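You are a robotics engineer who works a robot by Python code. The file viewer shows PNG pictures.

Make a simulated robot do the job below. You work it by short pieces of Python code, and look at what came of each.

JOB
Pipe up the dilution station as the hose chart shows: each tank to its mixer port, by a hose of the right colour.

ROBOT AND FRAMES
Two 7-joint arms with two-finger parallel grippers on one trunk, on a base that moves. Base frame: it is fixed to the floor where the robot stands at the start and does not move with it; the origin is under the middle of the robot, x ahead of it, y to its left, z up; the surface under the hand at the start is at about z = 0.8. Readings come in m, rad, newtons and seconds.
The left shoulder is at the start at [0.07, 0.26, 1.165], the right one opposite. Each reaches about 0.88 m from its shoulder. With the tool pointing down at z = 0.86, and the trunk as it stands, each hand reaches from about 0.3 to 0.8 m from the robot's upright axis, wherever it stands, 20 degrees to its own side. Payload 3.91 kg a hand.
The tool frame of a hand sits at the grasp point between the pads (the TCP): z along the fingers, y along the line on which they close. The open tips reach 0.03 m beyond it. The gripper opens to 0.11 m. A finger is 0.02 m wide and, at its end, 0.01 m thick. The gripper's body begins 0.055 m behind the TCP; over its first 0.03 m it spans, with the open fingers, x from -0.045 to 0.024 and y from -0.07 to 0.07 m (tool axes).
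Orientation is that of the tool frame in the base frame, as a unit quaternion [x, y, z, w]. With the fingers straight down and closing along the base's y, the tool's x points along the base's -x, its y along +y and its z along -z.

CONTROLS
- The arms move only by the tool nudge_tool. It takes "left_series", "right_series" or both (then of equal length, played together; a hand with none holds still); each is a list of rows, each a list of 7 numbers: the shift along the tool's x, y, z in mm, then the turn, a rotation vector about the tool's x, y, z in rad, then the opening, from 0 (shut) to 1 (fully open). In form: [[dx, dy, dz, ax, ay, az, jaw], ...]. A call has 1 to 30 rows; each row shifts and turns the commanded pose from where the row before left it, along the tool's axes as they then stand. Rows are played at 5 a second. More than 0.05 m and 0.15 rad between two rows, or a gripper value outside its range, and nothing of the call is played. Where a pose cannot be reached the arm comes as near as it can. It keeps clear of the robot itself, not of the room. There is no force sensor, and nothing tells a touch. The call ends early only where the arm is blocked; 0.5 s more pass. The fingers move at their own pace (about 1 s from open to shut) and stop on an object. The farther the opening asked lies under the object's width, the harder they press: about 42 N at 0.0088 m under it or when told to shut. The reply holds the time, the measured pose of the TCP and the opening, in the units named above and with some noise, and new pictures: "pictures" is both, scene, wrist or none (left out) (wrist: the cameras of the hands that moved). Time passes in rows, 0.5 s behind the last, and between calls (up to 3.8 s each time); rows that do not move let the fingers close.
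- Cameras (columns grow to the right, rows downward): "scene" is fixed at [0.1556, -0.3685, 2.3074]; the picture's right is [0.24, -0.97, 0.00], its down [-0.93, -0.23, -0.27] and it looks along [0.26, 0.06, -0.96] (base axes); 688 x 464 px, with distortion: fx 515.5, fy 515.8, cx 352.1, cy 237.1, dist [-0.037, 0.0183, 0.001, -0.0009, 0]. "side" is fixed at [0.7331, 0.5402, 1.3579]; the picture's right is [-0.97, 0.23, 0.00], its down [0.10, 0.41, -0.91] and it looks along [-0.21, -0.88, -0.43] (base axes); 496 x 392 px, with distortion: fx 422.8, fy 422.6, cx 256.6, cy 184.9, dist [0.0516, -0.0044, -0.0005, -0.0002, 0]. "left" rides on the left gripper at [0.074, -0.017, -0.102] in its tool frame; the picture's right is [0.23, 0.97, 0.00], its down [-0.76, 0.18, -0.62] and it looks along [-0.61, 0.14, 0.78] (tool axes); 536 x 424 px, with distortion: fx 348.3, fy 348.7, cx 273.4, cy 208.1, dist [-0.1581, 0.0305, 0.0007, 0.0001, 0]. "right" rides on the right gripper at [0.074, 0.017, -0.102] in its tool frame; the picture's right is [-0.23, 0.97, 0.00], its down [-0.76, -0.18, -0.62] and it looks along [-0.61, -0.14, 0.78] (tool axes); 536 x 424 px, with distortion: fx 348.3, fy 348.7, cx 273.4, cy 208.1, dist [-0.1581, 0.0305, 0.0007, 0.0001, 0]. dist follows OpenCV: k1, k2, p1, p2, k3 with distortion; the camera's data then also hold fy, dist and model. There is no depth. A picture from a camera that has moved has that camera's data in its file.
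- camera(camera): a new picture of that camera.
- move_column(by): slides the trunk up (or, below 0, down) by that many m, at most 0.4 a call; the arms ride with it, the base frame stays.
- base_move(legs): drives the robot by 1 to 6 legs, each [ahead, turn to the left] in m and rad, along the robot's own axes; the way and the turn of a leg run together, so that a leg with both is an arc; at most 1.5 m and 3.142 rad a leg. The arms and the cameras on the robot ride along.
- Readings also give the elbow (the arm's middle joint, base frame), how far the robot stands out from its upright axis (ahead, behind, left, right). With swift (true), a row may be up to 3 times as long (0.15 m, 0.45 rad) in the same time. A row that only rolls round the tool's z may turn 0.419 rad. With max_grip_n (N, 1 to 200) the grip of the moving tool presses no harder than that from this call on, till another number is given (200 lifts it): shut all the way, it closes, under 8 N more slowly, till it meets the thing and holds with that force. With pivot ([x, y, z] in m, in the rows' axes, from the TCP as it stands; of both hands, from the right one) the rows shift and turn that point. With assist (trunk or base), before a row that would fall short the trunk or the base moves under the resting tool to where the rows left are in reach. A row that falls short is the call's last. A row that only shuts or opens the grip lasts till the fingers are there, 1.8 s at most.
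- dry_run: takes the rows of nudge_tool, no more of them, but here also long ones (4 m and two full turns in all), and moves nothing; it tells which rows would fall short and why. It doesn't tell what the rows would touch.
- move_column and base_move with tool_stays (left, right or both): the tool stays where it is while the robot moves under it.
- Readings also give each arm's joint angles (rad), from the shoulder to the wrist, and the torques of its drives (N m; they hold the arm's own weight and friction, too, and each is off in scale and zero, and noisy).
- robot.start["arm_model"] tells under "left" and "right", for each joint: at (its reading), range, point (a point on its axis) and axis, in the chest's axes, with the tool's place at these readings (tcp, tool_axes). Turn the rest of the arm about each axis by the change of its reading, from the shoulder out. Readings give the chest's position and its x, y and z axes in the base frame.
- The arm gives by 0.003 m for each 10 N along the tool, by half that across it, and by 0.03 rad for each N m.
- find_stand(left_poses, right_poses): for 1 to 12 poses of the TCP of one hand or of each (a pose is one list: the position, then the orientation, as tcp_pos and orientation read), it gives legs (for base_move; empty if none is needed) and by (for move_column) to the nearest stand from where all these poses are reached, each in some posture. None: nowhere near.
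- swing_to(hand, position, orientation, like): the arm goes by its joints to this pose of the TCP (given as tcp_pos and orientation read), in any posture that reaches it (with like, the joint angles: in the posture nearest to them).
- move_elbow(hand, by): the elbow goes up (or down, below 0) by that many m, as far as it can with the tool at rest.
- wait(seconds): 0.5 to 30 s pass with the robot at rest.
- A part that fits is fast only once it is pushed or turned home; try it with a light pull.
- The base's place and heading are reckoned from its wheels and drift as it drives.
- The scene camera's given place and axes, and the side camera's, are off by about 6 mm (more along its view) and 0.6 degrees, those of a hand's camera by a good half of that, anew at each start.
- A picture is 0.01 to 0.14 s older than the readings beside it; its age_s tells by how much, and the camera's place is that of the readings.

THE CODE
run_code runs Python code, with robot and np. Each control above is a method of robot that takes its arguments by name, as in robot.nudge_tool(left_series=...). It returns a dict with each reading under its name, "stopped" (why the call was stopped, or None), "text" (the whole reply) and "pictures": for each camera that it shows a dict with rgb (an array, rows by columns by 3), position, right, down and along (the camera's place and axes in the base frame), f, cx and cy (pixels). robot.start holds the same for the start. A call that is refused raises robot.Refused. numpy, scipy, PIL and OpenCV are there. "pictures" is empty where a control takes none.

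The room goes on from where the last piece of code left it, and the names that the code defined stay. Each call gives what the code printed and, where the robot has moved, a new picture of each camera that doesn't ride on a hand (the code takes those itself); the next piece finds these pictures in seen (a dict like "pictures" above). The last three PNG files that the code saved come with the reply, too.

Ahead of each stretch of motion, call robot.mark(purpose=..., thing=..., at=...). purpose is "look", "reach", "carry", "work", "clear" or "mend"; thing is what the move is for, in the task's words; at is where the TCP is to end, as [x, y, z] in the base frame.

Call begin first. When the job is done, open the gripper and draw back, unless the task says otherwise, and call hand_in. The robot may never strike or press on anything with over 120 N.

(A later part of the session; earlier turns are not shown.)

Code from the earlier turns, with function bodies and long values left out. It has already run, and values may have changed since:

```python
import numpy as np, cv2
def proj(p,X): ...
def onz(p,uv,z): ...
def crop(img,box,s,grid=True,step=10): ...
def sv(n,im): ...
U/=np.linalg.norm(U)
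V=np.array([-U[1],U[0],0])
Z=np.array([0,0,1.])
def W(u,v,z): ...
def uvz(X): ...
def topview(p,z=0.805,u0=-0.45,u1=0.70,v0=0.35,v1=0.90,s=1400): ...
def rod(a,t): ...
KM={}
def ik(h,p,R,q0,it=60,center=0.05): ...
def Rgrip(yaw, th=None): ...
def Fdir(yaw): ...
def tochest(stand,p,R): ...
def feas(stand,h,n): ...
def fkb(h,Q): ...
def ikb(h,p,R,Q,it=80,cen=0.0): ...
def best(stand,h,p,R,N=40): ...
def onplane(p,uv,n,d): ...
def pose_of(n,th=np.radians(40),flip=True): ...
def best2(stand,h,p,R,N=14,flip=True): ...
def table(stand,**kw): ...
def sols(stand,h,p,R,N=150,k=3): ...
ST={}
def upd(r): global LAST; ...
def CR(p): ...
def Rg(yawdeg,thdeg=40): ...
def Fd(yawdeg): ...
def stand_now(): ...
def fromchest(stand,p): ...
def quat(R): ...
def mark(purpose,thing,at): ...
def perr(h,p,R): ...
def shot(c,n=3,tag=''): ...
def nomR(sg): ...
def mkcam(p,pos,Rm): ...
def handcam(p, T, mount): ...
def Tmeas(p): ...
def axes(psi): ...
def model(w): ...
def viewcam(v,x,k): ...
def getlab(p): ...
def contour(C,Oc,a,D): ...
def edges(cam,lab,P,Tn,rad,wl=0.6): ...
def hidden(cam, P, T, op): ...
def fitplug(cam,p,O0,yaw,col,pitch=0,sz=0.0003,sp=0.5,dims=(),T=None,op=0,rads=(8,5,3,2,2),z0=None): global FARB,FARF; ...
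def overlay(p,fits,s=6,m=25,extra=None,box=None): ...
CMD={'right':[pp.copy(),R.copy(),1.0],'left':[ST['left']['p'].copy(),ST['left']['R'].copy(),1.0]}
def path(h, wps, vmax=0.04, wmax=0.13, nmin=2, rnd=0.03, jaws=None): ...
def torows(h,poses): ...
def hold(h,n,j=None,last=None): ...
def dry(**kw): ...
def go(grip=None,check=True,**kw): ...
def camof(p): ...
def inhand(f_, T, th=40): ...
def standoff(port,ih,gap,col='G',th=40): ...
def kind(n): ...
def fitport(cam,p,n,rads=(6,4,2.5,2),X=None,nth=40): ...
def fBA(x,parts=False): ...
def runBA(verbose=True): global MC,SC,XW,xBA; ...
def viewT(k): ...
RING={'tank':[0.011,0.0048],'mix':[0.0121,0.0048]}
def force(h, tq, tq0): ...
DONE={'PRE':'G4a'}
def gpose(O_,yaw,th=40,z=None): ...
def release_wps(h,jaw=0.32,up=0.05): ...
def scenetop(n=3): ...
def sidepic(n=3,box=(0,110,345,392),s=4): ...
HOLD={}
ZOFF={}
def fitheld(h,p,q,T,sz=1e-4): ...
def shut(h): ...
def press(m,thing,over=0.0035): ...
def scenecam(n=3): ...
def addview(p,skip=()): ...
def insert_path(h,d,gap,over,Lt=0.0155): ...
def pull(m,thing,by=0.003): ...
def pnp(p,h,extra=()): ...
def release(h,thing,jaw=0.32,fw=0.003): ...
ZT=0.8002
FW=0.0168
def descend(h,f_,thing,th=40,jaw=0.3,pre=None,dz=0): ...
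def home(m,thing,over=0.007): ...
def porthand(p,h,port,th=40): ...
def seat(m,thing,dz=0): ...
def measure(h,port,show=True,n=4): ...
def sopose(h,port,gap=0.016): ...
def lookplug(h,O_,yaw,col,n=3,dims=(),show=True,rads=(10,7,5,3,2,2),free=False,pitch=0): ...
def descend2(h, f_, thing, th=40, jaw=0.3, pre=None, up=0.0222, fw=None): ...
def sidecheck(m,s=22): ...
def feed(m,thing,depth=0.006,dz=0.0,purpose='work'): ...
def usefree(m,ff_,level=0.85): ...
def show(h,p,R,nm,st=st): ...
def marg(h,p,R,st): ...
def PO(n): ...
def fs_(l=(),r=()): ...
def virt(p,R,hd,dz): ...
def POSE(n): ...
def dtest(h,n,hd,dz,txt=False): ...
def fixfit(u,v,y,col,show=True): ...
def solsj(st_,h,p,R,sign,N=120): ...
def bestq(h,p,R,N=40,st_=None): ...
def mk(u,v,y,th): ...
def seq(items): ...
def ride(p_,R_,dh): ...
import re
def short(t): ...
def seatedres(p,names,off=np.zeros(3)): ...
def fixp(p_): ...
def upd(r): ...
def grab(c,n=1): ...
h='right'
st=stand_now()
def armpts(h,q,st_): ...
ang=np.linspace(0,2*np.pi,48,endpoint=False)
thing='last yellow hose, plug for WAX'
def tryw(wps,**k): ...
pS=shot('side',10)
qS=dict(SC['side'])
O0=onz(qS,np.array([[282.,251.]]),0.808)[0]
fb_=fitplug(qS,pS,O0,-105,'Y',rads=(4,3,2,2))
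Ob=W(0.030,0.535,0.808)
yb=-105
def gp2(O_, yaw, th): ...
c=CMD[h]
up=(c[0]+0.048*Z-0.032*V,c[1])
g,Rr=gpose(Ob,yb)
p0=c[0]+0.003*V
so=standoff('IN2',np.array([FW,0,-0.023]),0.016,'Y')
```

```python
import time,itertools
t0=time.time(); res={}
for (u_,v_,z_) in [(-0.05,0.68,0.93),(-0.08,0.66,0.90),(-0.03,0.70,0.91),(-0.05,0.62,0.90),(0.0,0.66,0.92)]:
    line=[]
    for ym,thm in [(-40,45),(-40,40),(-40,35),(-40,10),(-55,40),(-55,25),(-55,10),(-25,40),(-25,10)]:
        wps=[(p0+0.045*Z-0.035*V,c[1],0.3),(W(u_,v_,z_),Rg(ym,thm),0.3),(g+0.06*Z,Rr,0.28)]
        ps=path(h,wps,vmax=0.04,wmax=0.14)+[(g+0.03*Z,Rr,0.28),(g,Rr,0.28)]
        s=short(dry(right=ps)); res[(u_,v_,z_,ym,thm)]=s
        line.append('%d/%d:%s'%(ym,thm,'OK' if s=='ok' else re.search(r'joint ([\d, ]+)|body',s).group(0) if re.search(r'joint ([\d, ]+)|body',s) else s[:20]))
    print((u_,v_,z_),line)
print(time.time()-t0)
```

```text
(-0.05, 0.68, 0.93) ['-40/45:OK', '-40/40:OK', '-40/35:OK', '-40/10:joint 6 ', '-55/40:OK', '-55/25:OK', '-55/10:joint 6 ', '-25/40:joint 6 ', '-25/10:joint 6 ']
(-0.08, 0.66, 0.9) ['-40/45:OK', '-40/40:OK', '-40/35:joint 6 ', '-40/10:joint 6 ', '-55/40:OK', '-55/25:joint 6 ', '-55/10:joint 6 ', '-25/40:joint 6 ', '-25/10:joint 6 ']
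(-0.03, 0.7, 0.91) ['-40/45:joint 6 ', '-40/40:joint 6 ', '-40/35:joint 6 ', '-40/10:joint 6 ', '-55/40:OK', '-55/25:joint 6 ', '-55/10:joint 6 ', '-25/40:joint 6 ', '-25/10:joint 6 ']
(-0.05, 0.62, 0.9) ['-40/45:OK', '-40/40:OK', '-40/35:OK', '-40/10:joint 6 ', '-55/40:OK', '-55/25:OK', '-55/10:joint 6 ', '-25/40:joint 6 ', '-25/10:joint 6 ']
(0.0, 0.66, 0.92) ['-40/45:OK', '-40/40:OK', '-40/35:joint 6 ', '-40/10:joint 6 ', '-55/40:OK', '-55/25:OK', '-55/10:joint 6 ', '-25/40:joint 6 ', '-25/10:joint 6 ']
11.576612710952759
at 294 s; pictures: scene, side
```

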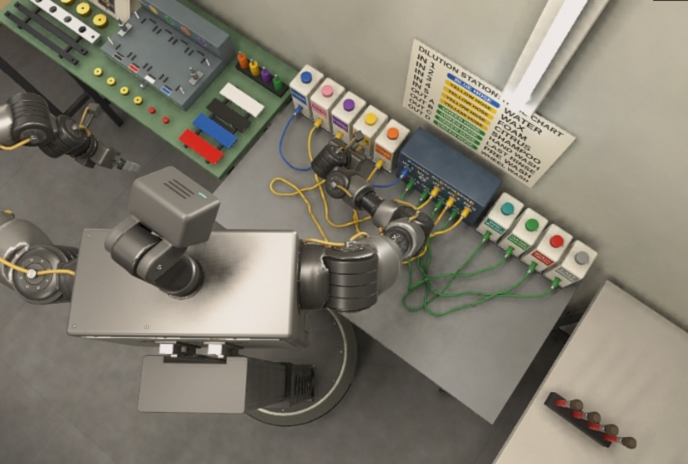

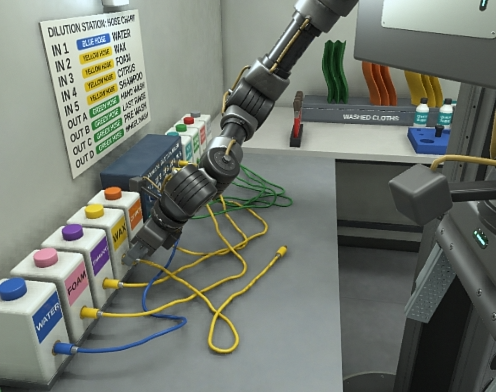

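```python
wpsF=[(p0+0.045*Z-0.035*V,c[1],0.3),(W(-0.05,0.66,0.92),Rg(-55,41),0.3),(g+0.06*Z,Rr,0.28)]
psF=path(h,wpsF,vmax=0.04,wmax=0.14); print(len(psF),short(dry(right=psF)))
sav=CMD[h]
try:
    for (u_,v_,z_) in [(0.06,0.64,0.92),(0.03,0.66,0.92),(0.09,0.66,0.93),(0.05,0.70,0.94),(0.12,0.62,0.92)]:
        line=[]
        for ym,thm in [(-70,40),(-55,40),(-55,30),(-40,40),(-40,25),(-70,25),(-55,50)]:
            CMD[h]=[g,Rr,0]
            psB=path(h,[(g+0.03*Z,Rr,0),(W(u_,v_,z_),Rg(ym,thm),0),(so-0.03*V,Rg(-5),0),(so,Rg(0),0)],vmax=0.06,wmax=0.2)
            CMD[h]=sav
            s=short(dry(right=(psF+[(g,Rr,0.28)]+psB)[:30]))
            line.append('%d/%d:%s'%(ym,thm,'OK' if s=='ok' else re.search(r'joint ([\d, ]+)|body',s).group(0) if re.search(r'joint ([\d, ]+)|body',s) else s[:20]))
        print((u_,v_,z_),len(psB),line)
finally: CMD[h]=sav
```

```text
16 ok
(0.06, 0.64, 0.92) 12 ['-70/40:joint 3, 5 ', '-55/40:joint 3, 5 ', '-55/30:OK', '-40/40:joint 3, 5 ', '-40/25:OK', '-70/25:OK', '-55/50:joint 3, 5 ']
(0.03, 0.66, 0.92) 12 ['-70/40:joint 3, 5 ', '-55/40:joint 3, 5 ', '-55/30:OK', '-40/40:joint 3, 5 ', '-40/25:OK', '-70/25:OK', '-55/50:joint 3, 5 ']
(0.09, 0.66, 0.93) 12 ['-70/40:joint 3, 5 ', '-55/40:joint 3, 5 ', '-55/30:OK', '-40/40:joint 3, 5 ', '-40/25:OK', '-70/25:OK', '-55/50:joint 3, 5 ']
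(0.05, 0.7, 0.94) 12 ['-70/40:OK', '-55/40:joint 3, 5 ', '-55/30:OK', '-40/40:joint 3, 5 ', '-40/25:OK', '-70/25:OK', '-55/50:joint 3, 5 ']
(0.12, 0.62, 0.92) 12 ['-70/40:joint 3, 5 ', '-55/40:joint 3, 5 ', '-55/30:joint 3, 5 ', '-40/40:joint 3, 5 ', '-40/25:OK', '-70/25:OK', '-55/50:joint 3, 5 ']
at 294 s; pictures: scene, side
```

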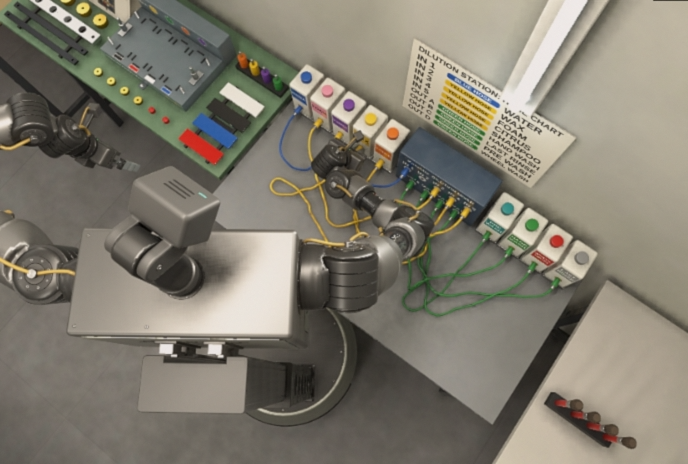

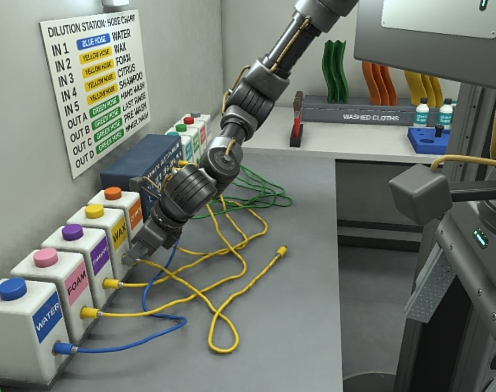

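```python
release(h,thing,jaw=0.3,fw=0.003)
c=CMD[h]
thing='last yellow hose, plug for IN 2'
wpsF=[(c[0]+0.045*Z-0.035*V,c[1],0.3),(W(-0.05,0.66,0.92),Rg(-55,41),0.3),(g+0.06*Z,Rr,0.28)]
mark('reach',thing,g)
go(right=path(h,wpsF,vmax=0.04,wmax=0.14))
f_=lookplug(h,Ob,yb,'Y')
```

```text
right n=2 t=294.8 at [-0.1087  0.816   0.8734] dp(uvz mm) [-0.8  0.5  0.9] drot(tool) [ 0.0005  0.0011 -0.0025] open 0.0334 q [ 0.47  0.44 -1.11  1.43  0.34 -1.32 -1.82] chest z 1.4136
right n=17 t=300.8 at [0.0131 0.5399 0.8927] dp(uvz mm) [-0.6  0.6  1.5] drot(tool) [ 0.0033 -0.0049  0.0018] open 0.0308 q [ 1.2   0.09 -2.3   1.64 -1.27  0.12  2.49] chest z 1.413
plug [0.0253 0.5352 0.8094] yaw -108.3 pitch -2.8 rms 0.15 used 60 T-cmd [0.4 0.4 0.3]
at 301 s; pictures: scene, side, a.png
```

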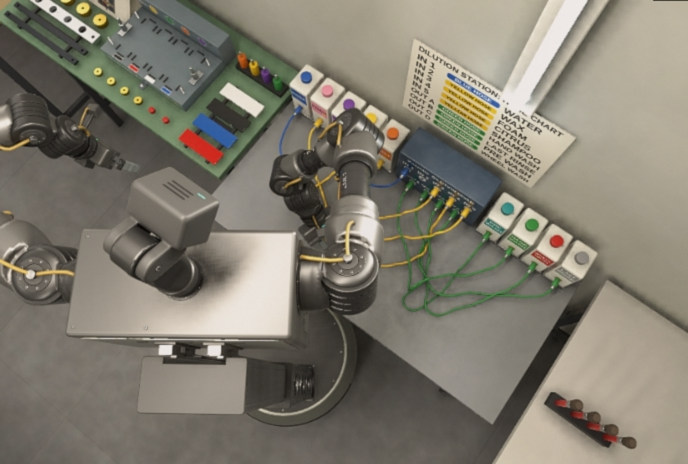

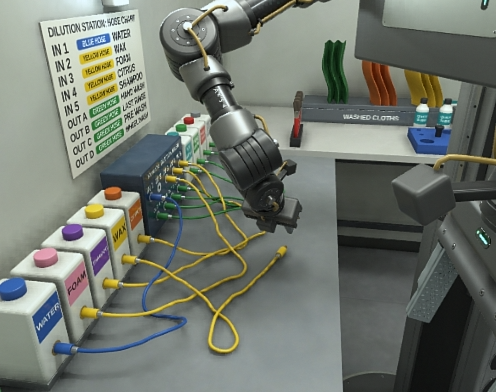

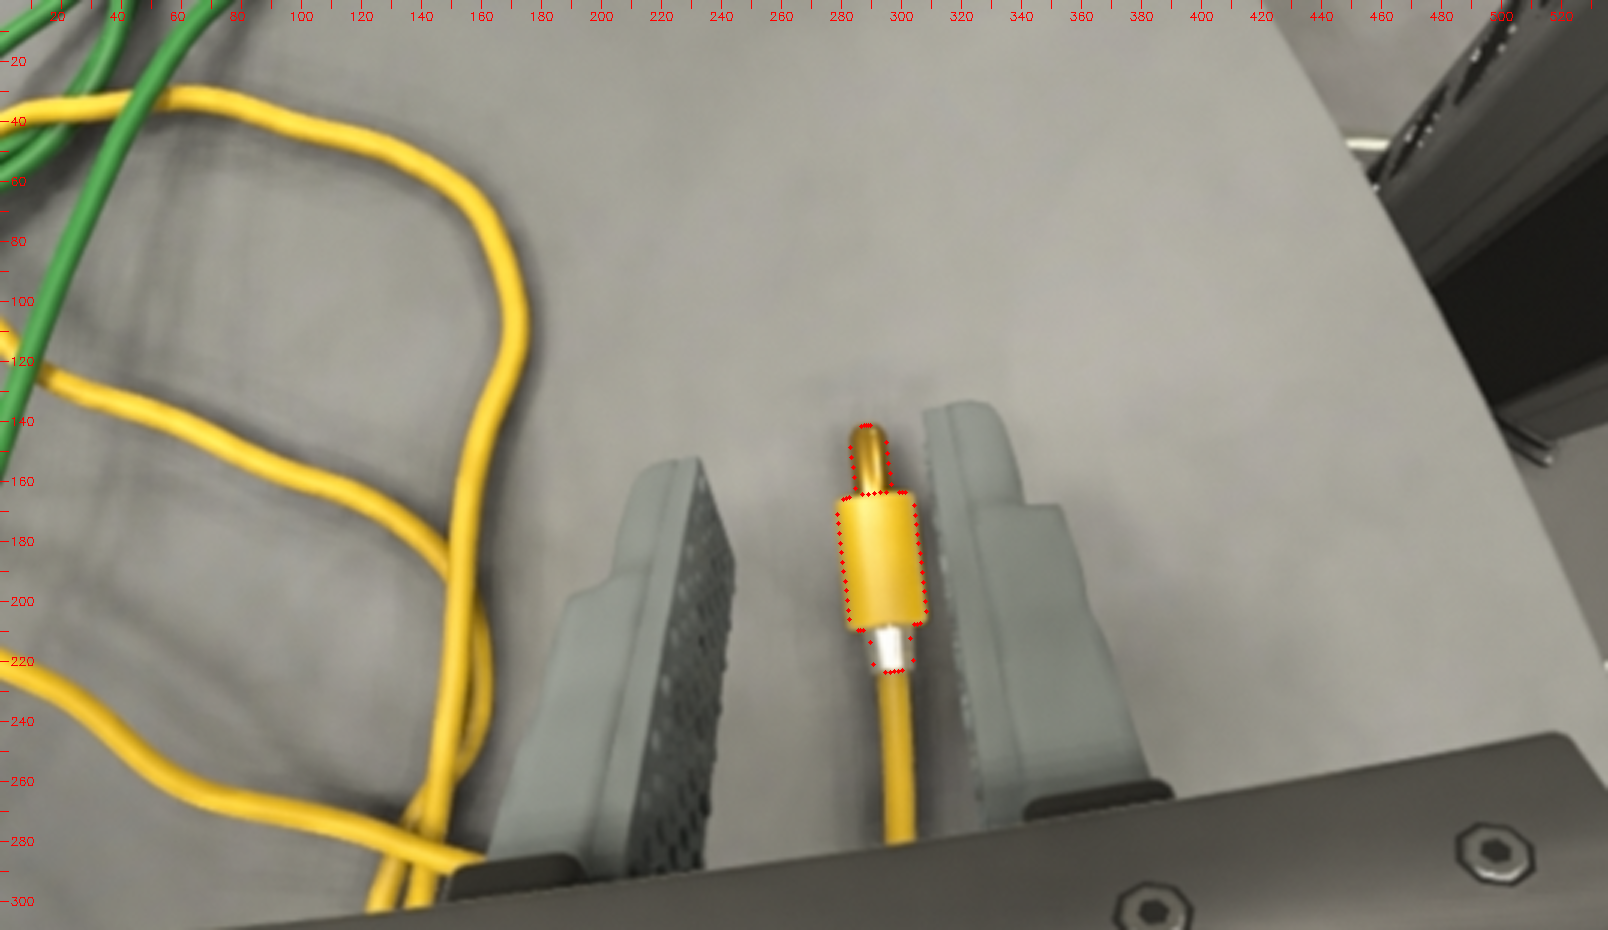

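```python
ZOFF['right']=0.0
f2=descend(h,f_,thing,jaw=0.28)
f3=shut(h)
sv('a.png',np.hstack([overlay(f2['p'],[f2],4,box=(190,60,370,270)),overlay(f3['p'],[f3],4,box=(190,60,370,270))]))
print(HOLD[h]['ih'],HOLD[h]['th'])
```

```text
right n=5 t=302.1 at [0.0075 0.5395 0.8325] dp(uvz mm) [-1.4 -0.5  1.3] drot(tool) [ 0.0081 -0.0033 -0.001 ] open 0.0308 q [ 1.08  0.04 -2.34  1.37 -1.22  0.15  2.37] chest z 1.413
straddle: size-based [ 18.2   0.3 -23.8] [-0.8 -0.2] rms 0.18 | table-based up -23.8
right n=1 t=302.8 at [0.0074 0.5396 0.8325] dp(uvz mm) [-1.5 -0.4  1.3] drot(tool) [ 0.0098 -0.0025 -0.0004] open 0.0145 q [ 1.08  0.04 -2.34  1.37 -1.22  0.15  2.37] chest z 1.413
held [ 18.4  -0.1 -23.4] [-1.  -0.6] rms 0.17
[ 0.0184  0.     -0.0234] 40
at 303 s; pictures: scene, side, a.png
```

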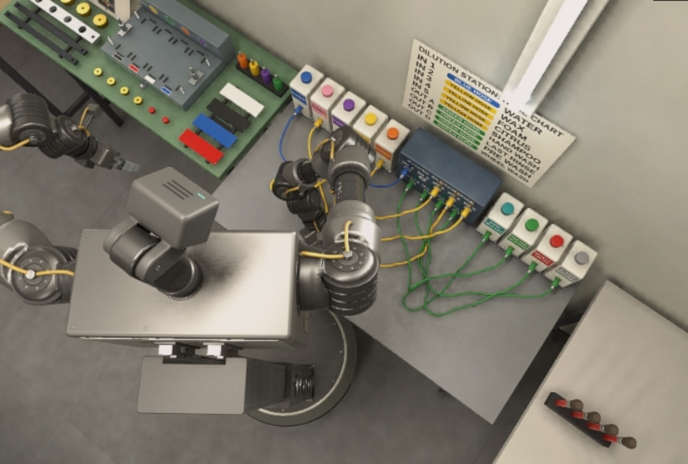

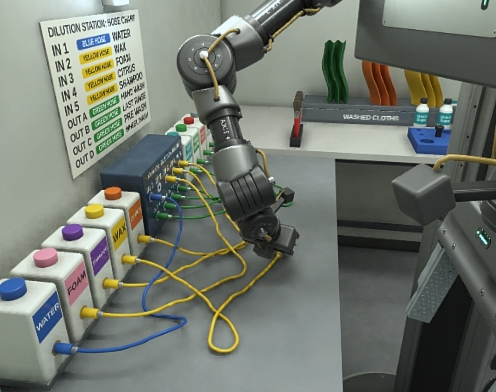

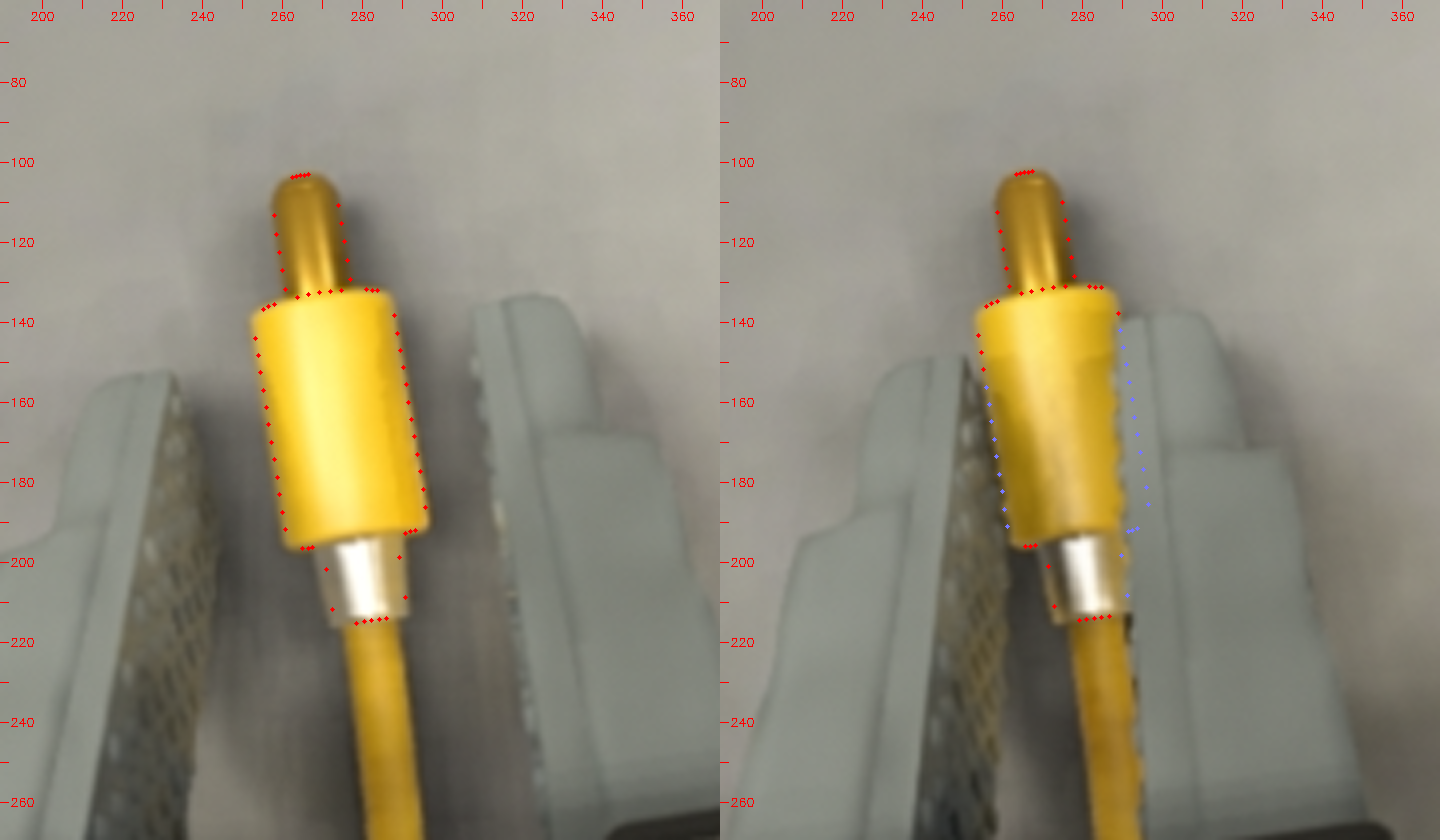

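```python
c=CMD[h]; tg,Rr=sopose(h,'IN2'); print(uvz(tg)); print(armpts(h,ST[h]['q'],st))
def carry(u_,v_,z_,ym,thm):
    return path(h,[(c[0]+0.03*Z,c[1],0),(W(u_,v_,z_),Rg(ym,thm),0),(tg-0.03*V+0.004*Z,Rg(-6,39),0),(tg,Rr,0)],vmax=0.04,wmax=0.13)
for (u_,v_,z_) in [(0.05,0.66,0.925),(0.03,0.66,0.92),(0.05,0.69,0.935),(0.07,0.66,0.925)]:
    line=[]
    for ym,thm in [(-65,32),(-55,32),(-55,27),(-55,22),(-45,27),(-65,27)]:
        ps=carry(u_,v_,z_,ym,thm); s=short(dry(right=ps+[(tg+0.04*V,Rr,0)]))
        line.append('%d/%d:%s'%(ym,thm,'OK' if s=='ok' else re.search(r'joint ([\d, ]+)|body',s).group(0) if re.search(r'joint ([\d, ]+)|body',s) else s[:20]))
    print((u_,v_,z_),len(ps),line)
```

```text
[0.1076 0.7836 0.933 ]
[[ 0.114   0.3722  1.4143]
 [ 0.1729  0.414   1.4143]
 [ 0.1187  0.4984  1.361 ]
 [-0.0206  0.6748  1.2174]
 [-0.1487  0.585   1.0431]
 [-0.1053  0.5794  0.979 ]
 [-0.0718  0.5685  0.9367]
 [ 0.0104  0.5419  0.833 ]]
(0.05, 0.66, 0.925) 18 ['-65/32:OK', '-55/32:OK', '-55/27:OK', '-55/22:OK', '-45/27:OK', '-65/27:OK']
(0.03, 0.66, 0.92) 18 ['-65/32:OK', '-55/32:OK', '-55/27:OK', '-55/22:OK', '-45/27:OK', '-65/27:OK']
(0.05, 0.69, 0.935) 18 ['-65/32:OK', '-55/32:OK', '-55/27:OK', '-55/22:OK', '-45/27:OK', '-65/27:OK']
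(0.07, 0.66, 0.925) 18 ['-65/32:OK', '-55/32:OK', '-55/27:OK', '-55/22:OK', '-45/27:OK', '-65/27:OK']
at 303 s; pictures: scene, side
```

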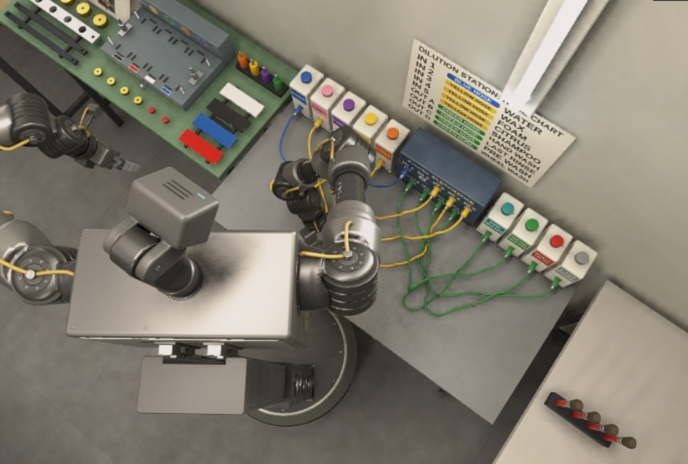

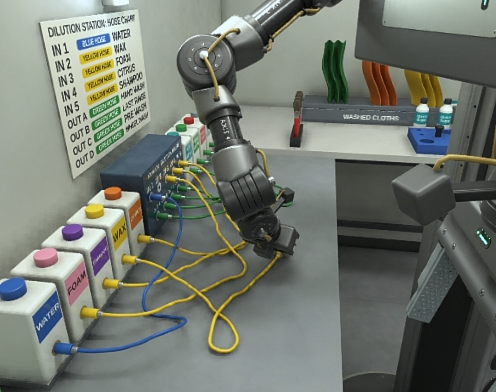

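```python
ps=carry(0.05,0.66,0.925,-55,28)
mark('carry',thing,tg)
go(right=ps)
m=measure(h,'IN2')
fs=[]
for nm in ['IN1','IN2','IN3']:
    P3=XW[nm]+RING[kind(nm)][0]*(np.cos(ang)[:,None]*U+np.sin(ang)[:,None]*Z); px=proj(m['q'],P3); fs.append(dict(px=px,e=px,w=np.ones(len(px))))
sv('b.png',np.hstack([overlay(m['p'],[f],10,box=(int(f['px'][:,0].mean())-30,int(f['px'][:,1].mean())-22,int(f['px'][:,0].mean())+30,int(f['px'][:,1].mean())+22)) for f in fs]))
ff_=sidecheck(m)
```

```text
right n=18 t=307.1 at [0.1062 0.7852 0.9347] dp(uvz mm) [-1.4  1.6  1.7] drot(tool) [ 0.0011  0.0054 -0.0019] open 0.0145 q [ 1.39  0.72 -2.56  2.   -0.72 -1.22  0.27] chest z 1.4142
pose corr [-0.6  0.2 -0.4] [ 0.1  0.2 -0. ] [('IN2', 1.0)] [ 0.   -0.01 12.16]
held [ 18.3  -0.  -23.9] [-1.7 -0.1] rms 0.16 up: grasp -23.4 size-based -24.3 yaw -1.6
OFFSET du 1.6 dz 0.6 gap 14.2 T-cmd [-2.3  2.1  0.2]
free (array([ 18.3704,   0.0209, -24.2966]), np.float64(-1.7179759930334166), np.float64(-0.11306600246140856)) rms 0.14 port-tip [ 1.6 14.1  1. ]
at 307 s; pictures: scene, side, a.png, b.png, c.png
```

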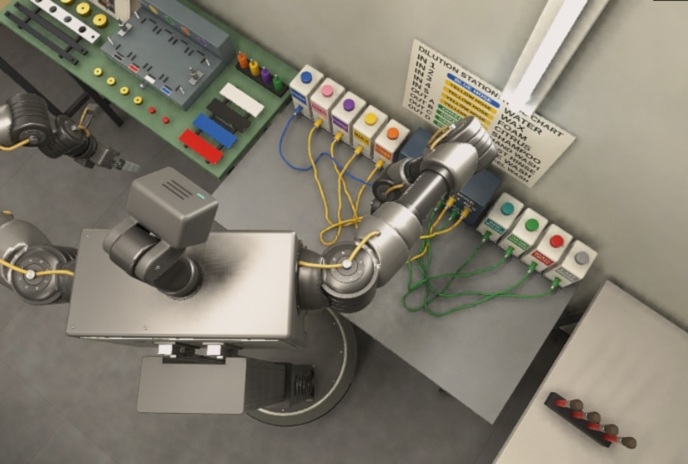

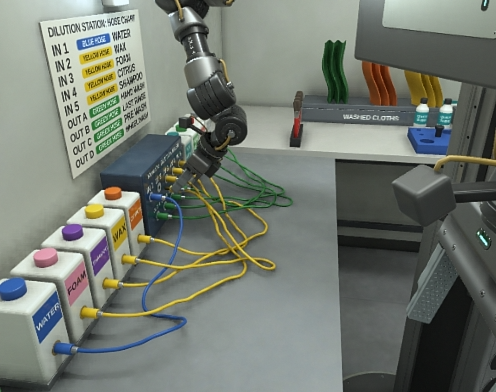

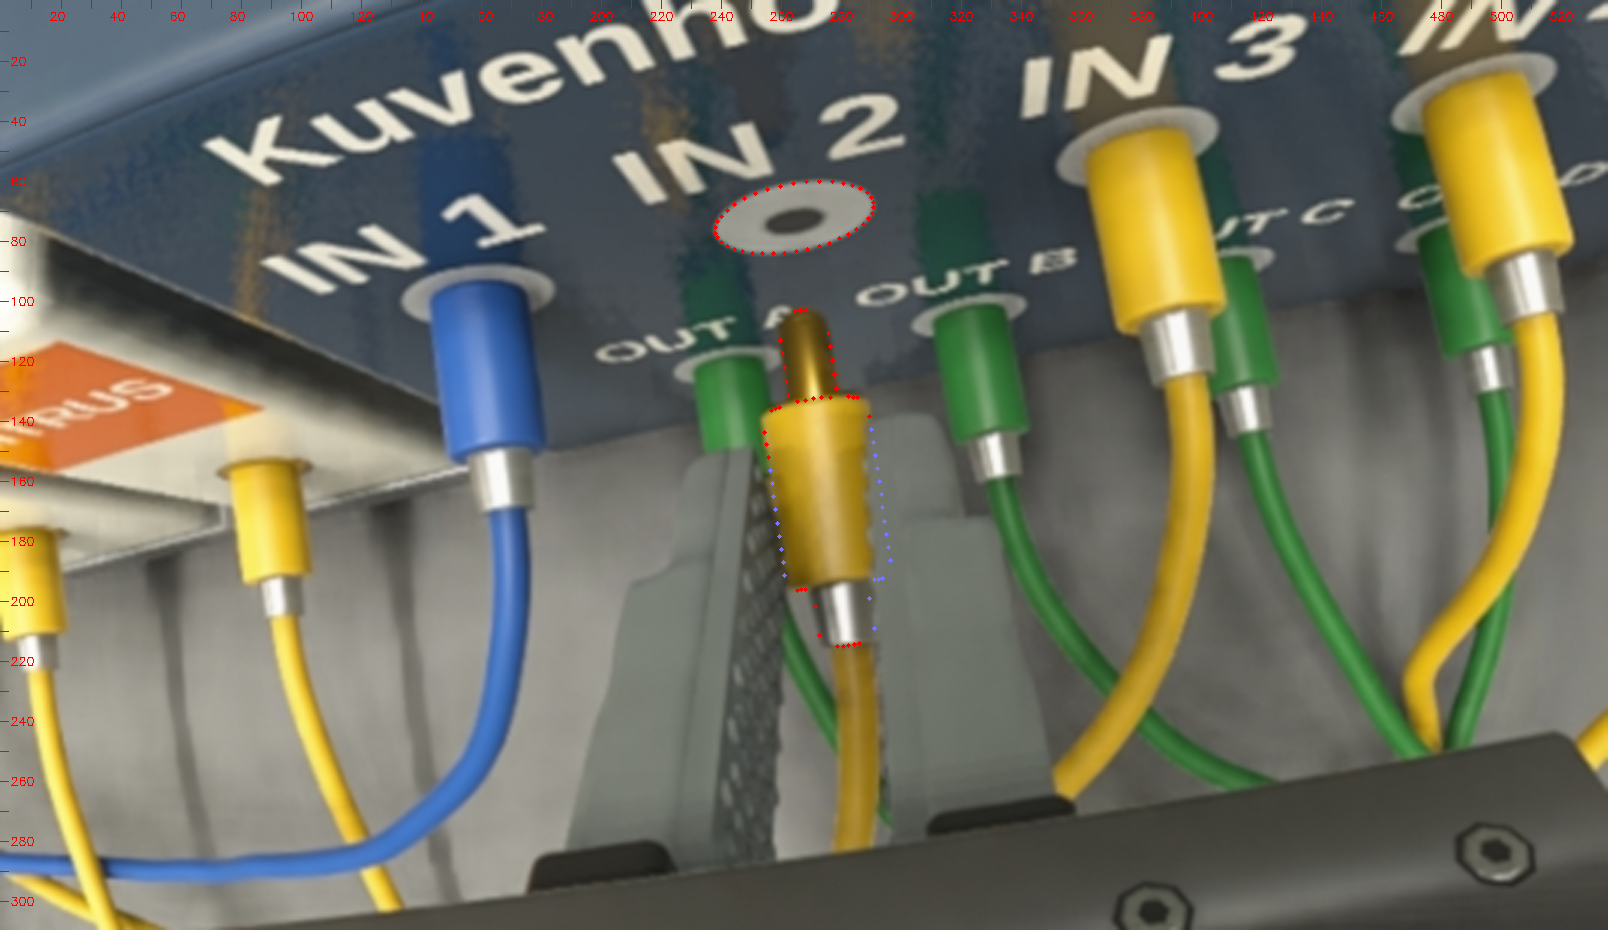

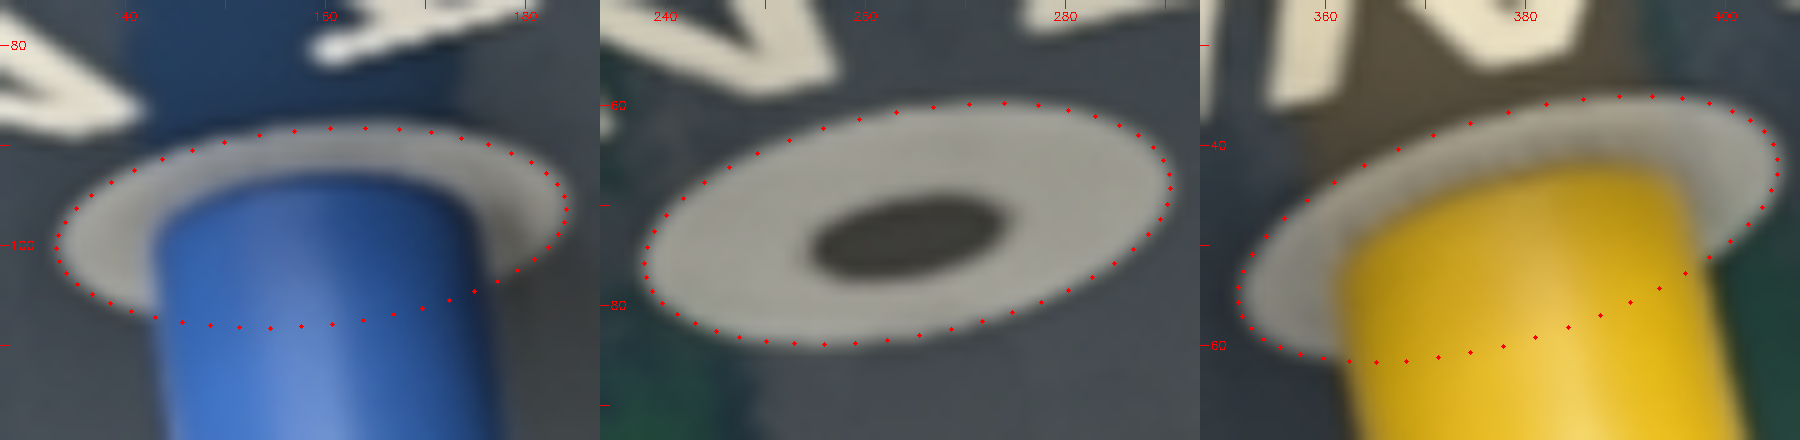

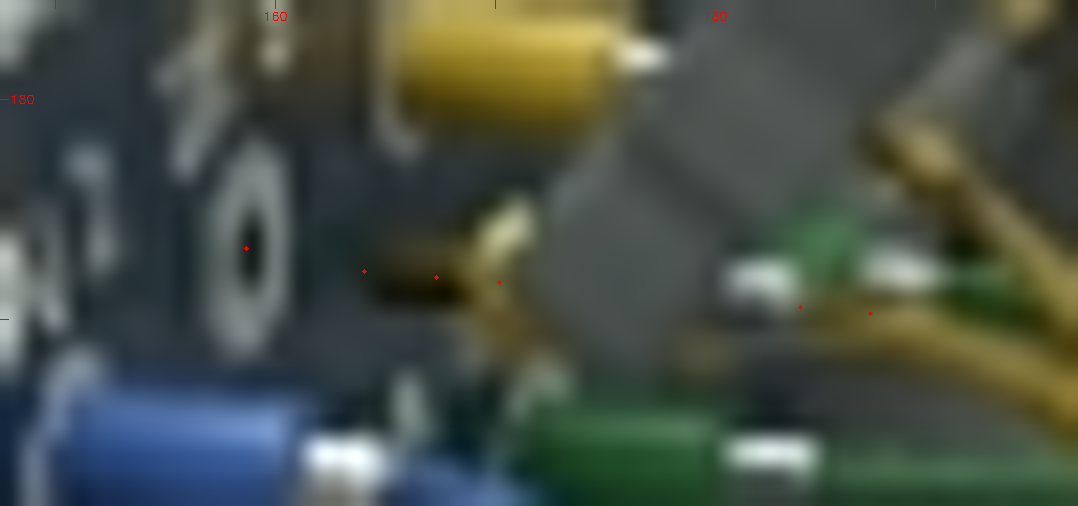

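```python
print(armpts(h,ST[h]['q'],st))
c=CMD[h]
print(short(dry(right=[(c[0]+s_*V,c[1],0) for s_ in (0.007,0.012,0.016,0.021,0.03,0.04,0.026)])))
print({k:(np.round(uvz(np.array(v)),3) if 'elbow' in k else v) for k,v in LAST.items() if 'elbow' in k})
```

```text
[[0.114  0.3722 1.4143]
 [0.1729 0.414  1.4143]
 [0.1851 0.5259 1.3988]
 [0.1996 0.7845 1.335 ]
 [0.0907 0.6995 1.146 ]
 [0.1096 0.6634 1.0799]
 [0.1095 0.699  1.0379]
 [0.1091 0.7863 0.935 ]]
ok
{'left_elbow': array([-0.632,  0.094,  1.438]), 'right_elbow': array([0.2  , 0.782, 1.333])}
at 307 s; pictures: scene, side
```

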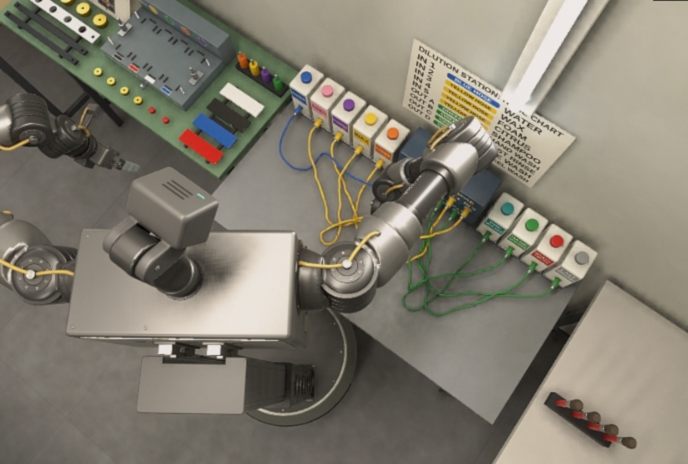

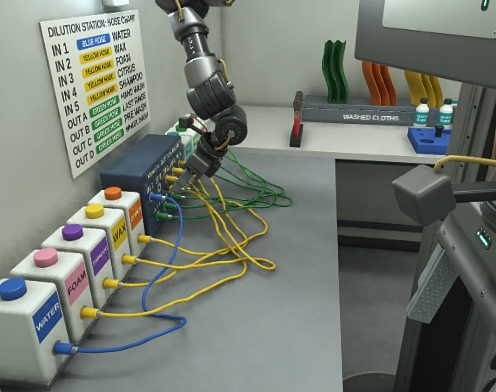

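```python
ok=seat(m,thing,dz=0.0001); print(ok)
```

```text
right n=5 t=308.4 at [0.1072 0.8046 0.9353] dp(uvz mm) [-1.9 -0.1  1.6] drot(tool) [ 0.0082 -0.0021 -0.0018] open 0.0145 q [ 1.39  0.82 -2.51  1.97 -0.56 -1.17  0.  ] chest z 1.4133
force [2.8 3.  0.2]
tip-port (u,v,z mm), if the plug has not slipped [ 0.1  4.8 -0. ] ['IN2']
right n=3 t=309.5 at [0.1089 0.8157 0.9364] dp(uvz mm) [-0.2 -4.6  2.7] drot(tool) [ 0.0045 -0.0106 -0.0019] open 0.0145 q [ 1.37  0.87 -2.44  1.95 -0.51 -1.13 -0.13] chest z 1.4112
push force [ 8.4 13.2 -4.7]
seated: port in hand (array([ 29.3,  -6.3, -23.8]), ['IN2']) plug [ 18.3  -0.  -23.9]
right n=2 t=310.3 at [0.1077 0.8145 0.9353] dp(uvz mm) [-1.4  4.6  1.6] drot(tool) [0.0054 0.009  0.0001] open 0.0145 q [ 1.32  0.9  -2.38  1.95 -0.51 -1.18 -0.17] chest z 1.4143
force change [-12.2 -18.5   7. ] tcp moved [-1.2 -1.3 -1.1]
pulled: port in hand (array([ 29.7,  -5.7, -24.1]), ['IN2'])
True
at 310 s; pictures: scene, side, a.png
```

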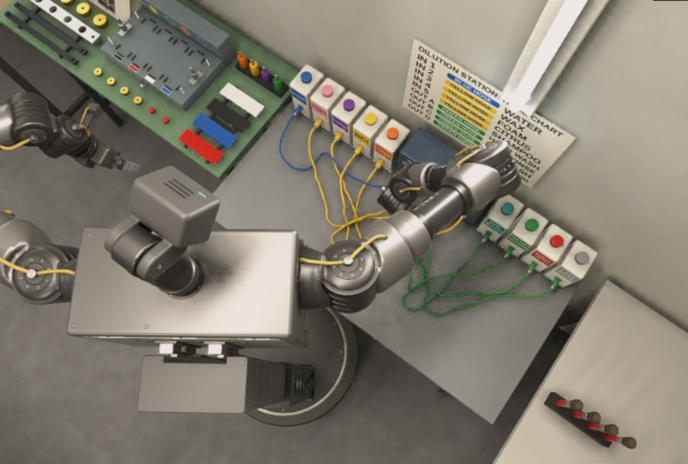

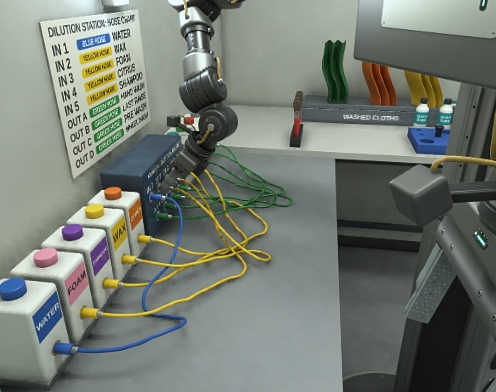

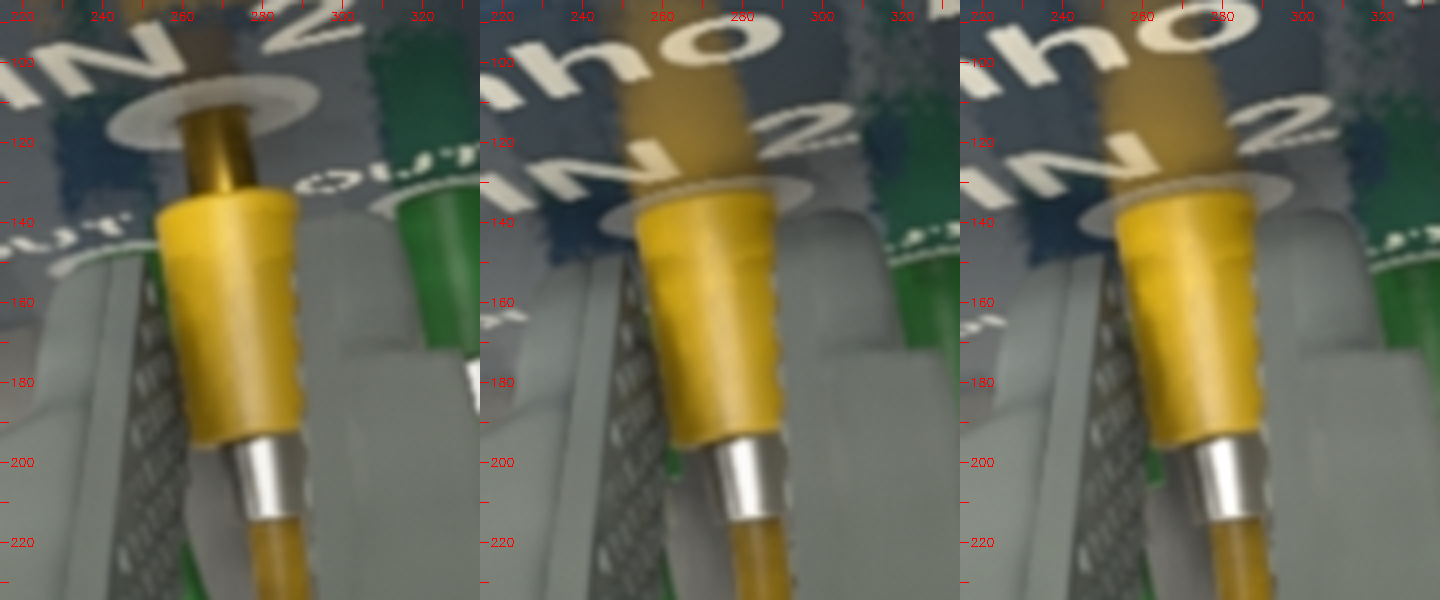

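```python
DONE['IN2']='Y4b'
c=CMD[h]; p0=c[0]+0.003*V
for e,R_ in [(W(0.30,0.52,1.04),Rg(30,30)),(W(0.25,0.55,1.03),Rg(30,30)),(W(0.33,0.50,1.02),Rg(20,20)),(W(0.22,0.60,1.04),Rg(25,35))]:
    ps=path(h,[(p0+0.045*Z-0.035*V,c[1],0.3),(e,R_,1.0)],vmax=0.04); print(uvz(e),len(ps),short(dry(right=ps)))
```

```text
[0.3  0.52 1.04] 12 row 7, 8, 9, 10, 11, 12 (row 7: joint 3, 4 at its end (1 is at the shoulder); short by 0.019 m and 0.035 rad
[0.25 0.55 1.03] 10 row 6, 7, 8, 9, 10 (row 6: joint 3, 4 at its end (1 is at the shoulder); short by 0.004 m and 0.0 rad
[0.33 0.5  1.02] 12 row 8, 9, 10, 11 (row 8: joint 1, 4 at its end (1 is at the shoulder); short by 0.009 m and 0.017 rad
[0.22 0.6  1.04] 9 row 6, 7, 8, 9 (row 6: joint 4, 5 at its end (1 is at the shoulder); short by 0.018 m and 0.035 rad
at 310 s; pictures: scene, side
```

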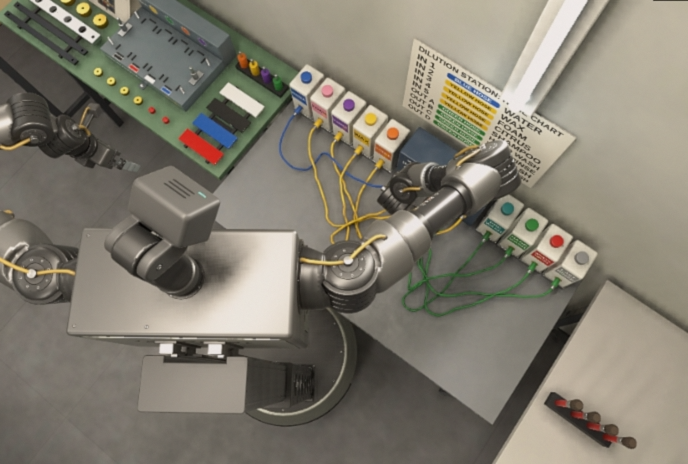

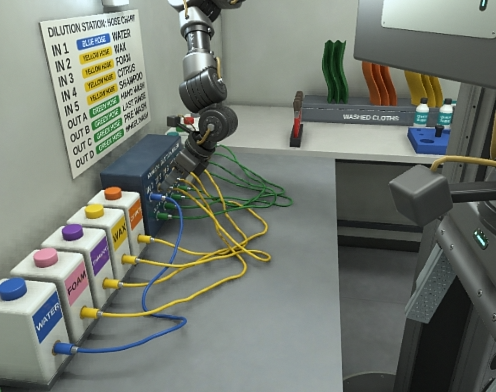

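```python
for mid,e,R_ in [(None,W(0.40,0.64,1.02),Rg(20,35)),(None,W(0.46,0.60,1.02),Rg(30,30)),(W(0.28,0.69,0.99),W(0.48,0.56,1.02),Rg(30,30)),(W(0.28,0.69,0.99),W(0.46,0.60,1.04),Rg(35,35)),(W(0.28,0.69,0.99),W(0.52,0.52,1.02),Rg(35,30))]:
    ps=path(h,[(p0+0.045*Z-0.035*V,c[1],0.3)]+([(mid,Rg(20,36),0.7)] if mid is not None else [])+[(e,R_,1.0)],vmax=0.04); print(uvz(e),len(ps),short(dry(right=ps)),bestq(h,e,R_))
```

```text
[0.4  0.64 1.02] 11 ok (array([-0.2205,  1.6829, -1.8301,  2.1633,  1.1796, -0.3384, -1.8125]), 0.28651273713530534)
[0.46 0.6  1.02] 13 ok (array([ 0.0996,  1.7149, -2.2738,  1.992 ,  1.1285, -0.0977, -1.8112]), 0.29183574007288104)
[0.48 0.56 1.02] 14 ok (array([ 1.3448,  2.4802, -2.4638,  2.0015, -0.1068,  0.1043, -2.175 ]), 0.08543488424469237)
[0.46 0.6  1.04] 13 ok (array([ 1.3111,  2.4178, -2.4067,  2.0158, -0.0556,  0.1633, -2.1658]), 0.14780722889824593)
[0.52 0.52 1.02] 16 row 15 (row 15: joint 1, 5 at its end (1 is at the shoulder); short by 0.011 m and 0.0 rad (array([ 1.3284,  2.5269, -2.4925,  1.8623, -0.1216,  0.311 , -2.3181]), 0.03873451179088638)
at 310 s; pictures: scene, side
```

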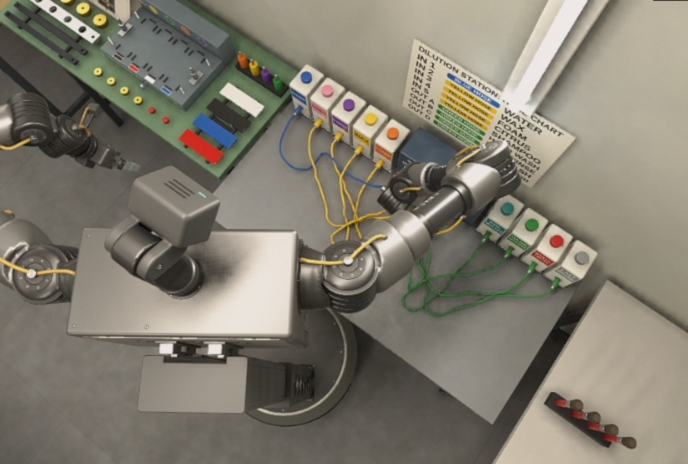

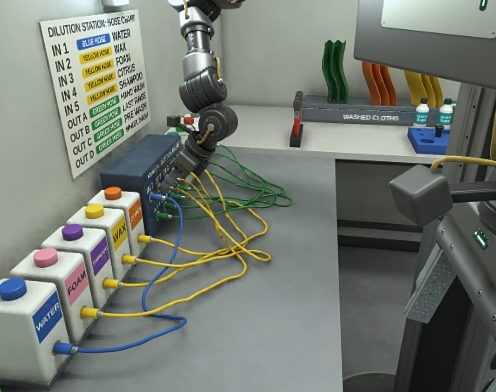

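```python
e=W(0.41,0.645,1.02); Re=Rg(20,35)
for R_ in (Rg(15,50),Rg(22,48),Rg(22,42)):
    ps=path(h,[(p0+0.045*Z-0.035*V,c[1],0.3),(e,R_,1.0)],vmax=0.04); s=short(dry(right=ps)); print(s)
    if s=='ok': Re=R_; break
release(h,thing,jaw=0.3,fw=0.003)
c=CMD[h]; mark('clear',thing,e)
go(right=path(h,[(c[0]+0.045*Z-0.035*V,c[1],0.3),(e,Re,1.0)],vmax=0.04))
qs=scenecam(); sv('b.png',topview(qs,z=0.82,v1=0.95)); sv('c.png',sidepic(8,(0,110,320,392),5))
p=shot(h,4,'final'); sv('a.png',crop(p['rgb'],(0,0,536,310),3))
```

```text
row 11, 12 (row 11: joint 1, 5 at its end (1 is at the shoulder); short by 0.008 m and 0.0 rad
row 12 (row 12: joint 1, 5 at its end (1 is at the shoulder); short by 0.008 m and 0.017 rad
ok
right n=2 t=311.4 at [0.108  0.8144 0.9349] dp(uvz mm) [-1.1  1.5  1.2] drot(tool) [ 0.0005  0.0011 -0.0025] open 0.0336 q [ 1.29  0.92 -2.33  1.95 -0.52 -1.17 -0.2 ] chest z 1.4145
right n=12 t=316.8 at [0.4106 0.6456 1.0217] dp(uvz mm) [0.6 0.6 1.7] drot(tool) [ 0.0099  0.0034 -0.0005] open 0.1098 q [-0.56  1.62 -1.59  2.06  1.4  -0.25 -1.83] chest z 1.4119
at 317 s; pictures: scene, side, b.png, c.png, a.png
```

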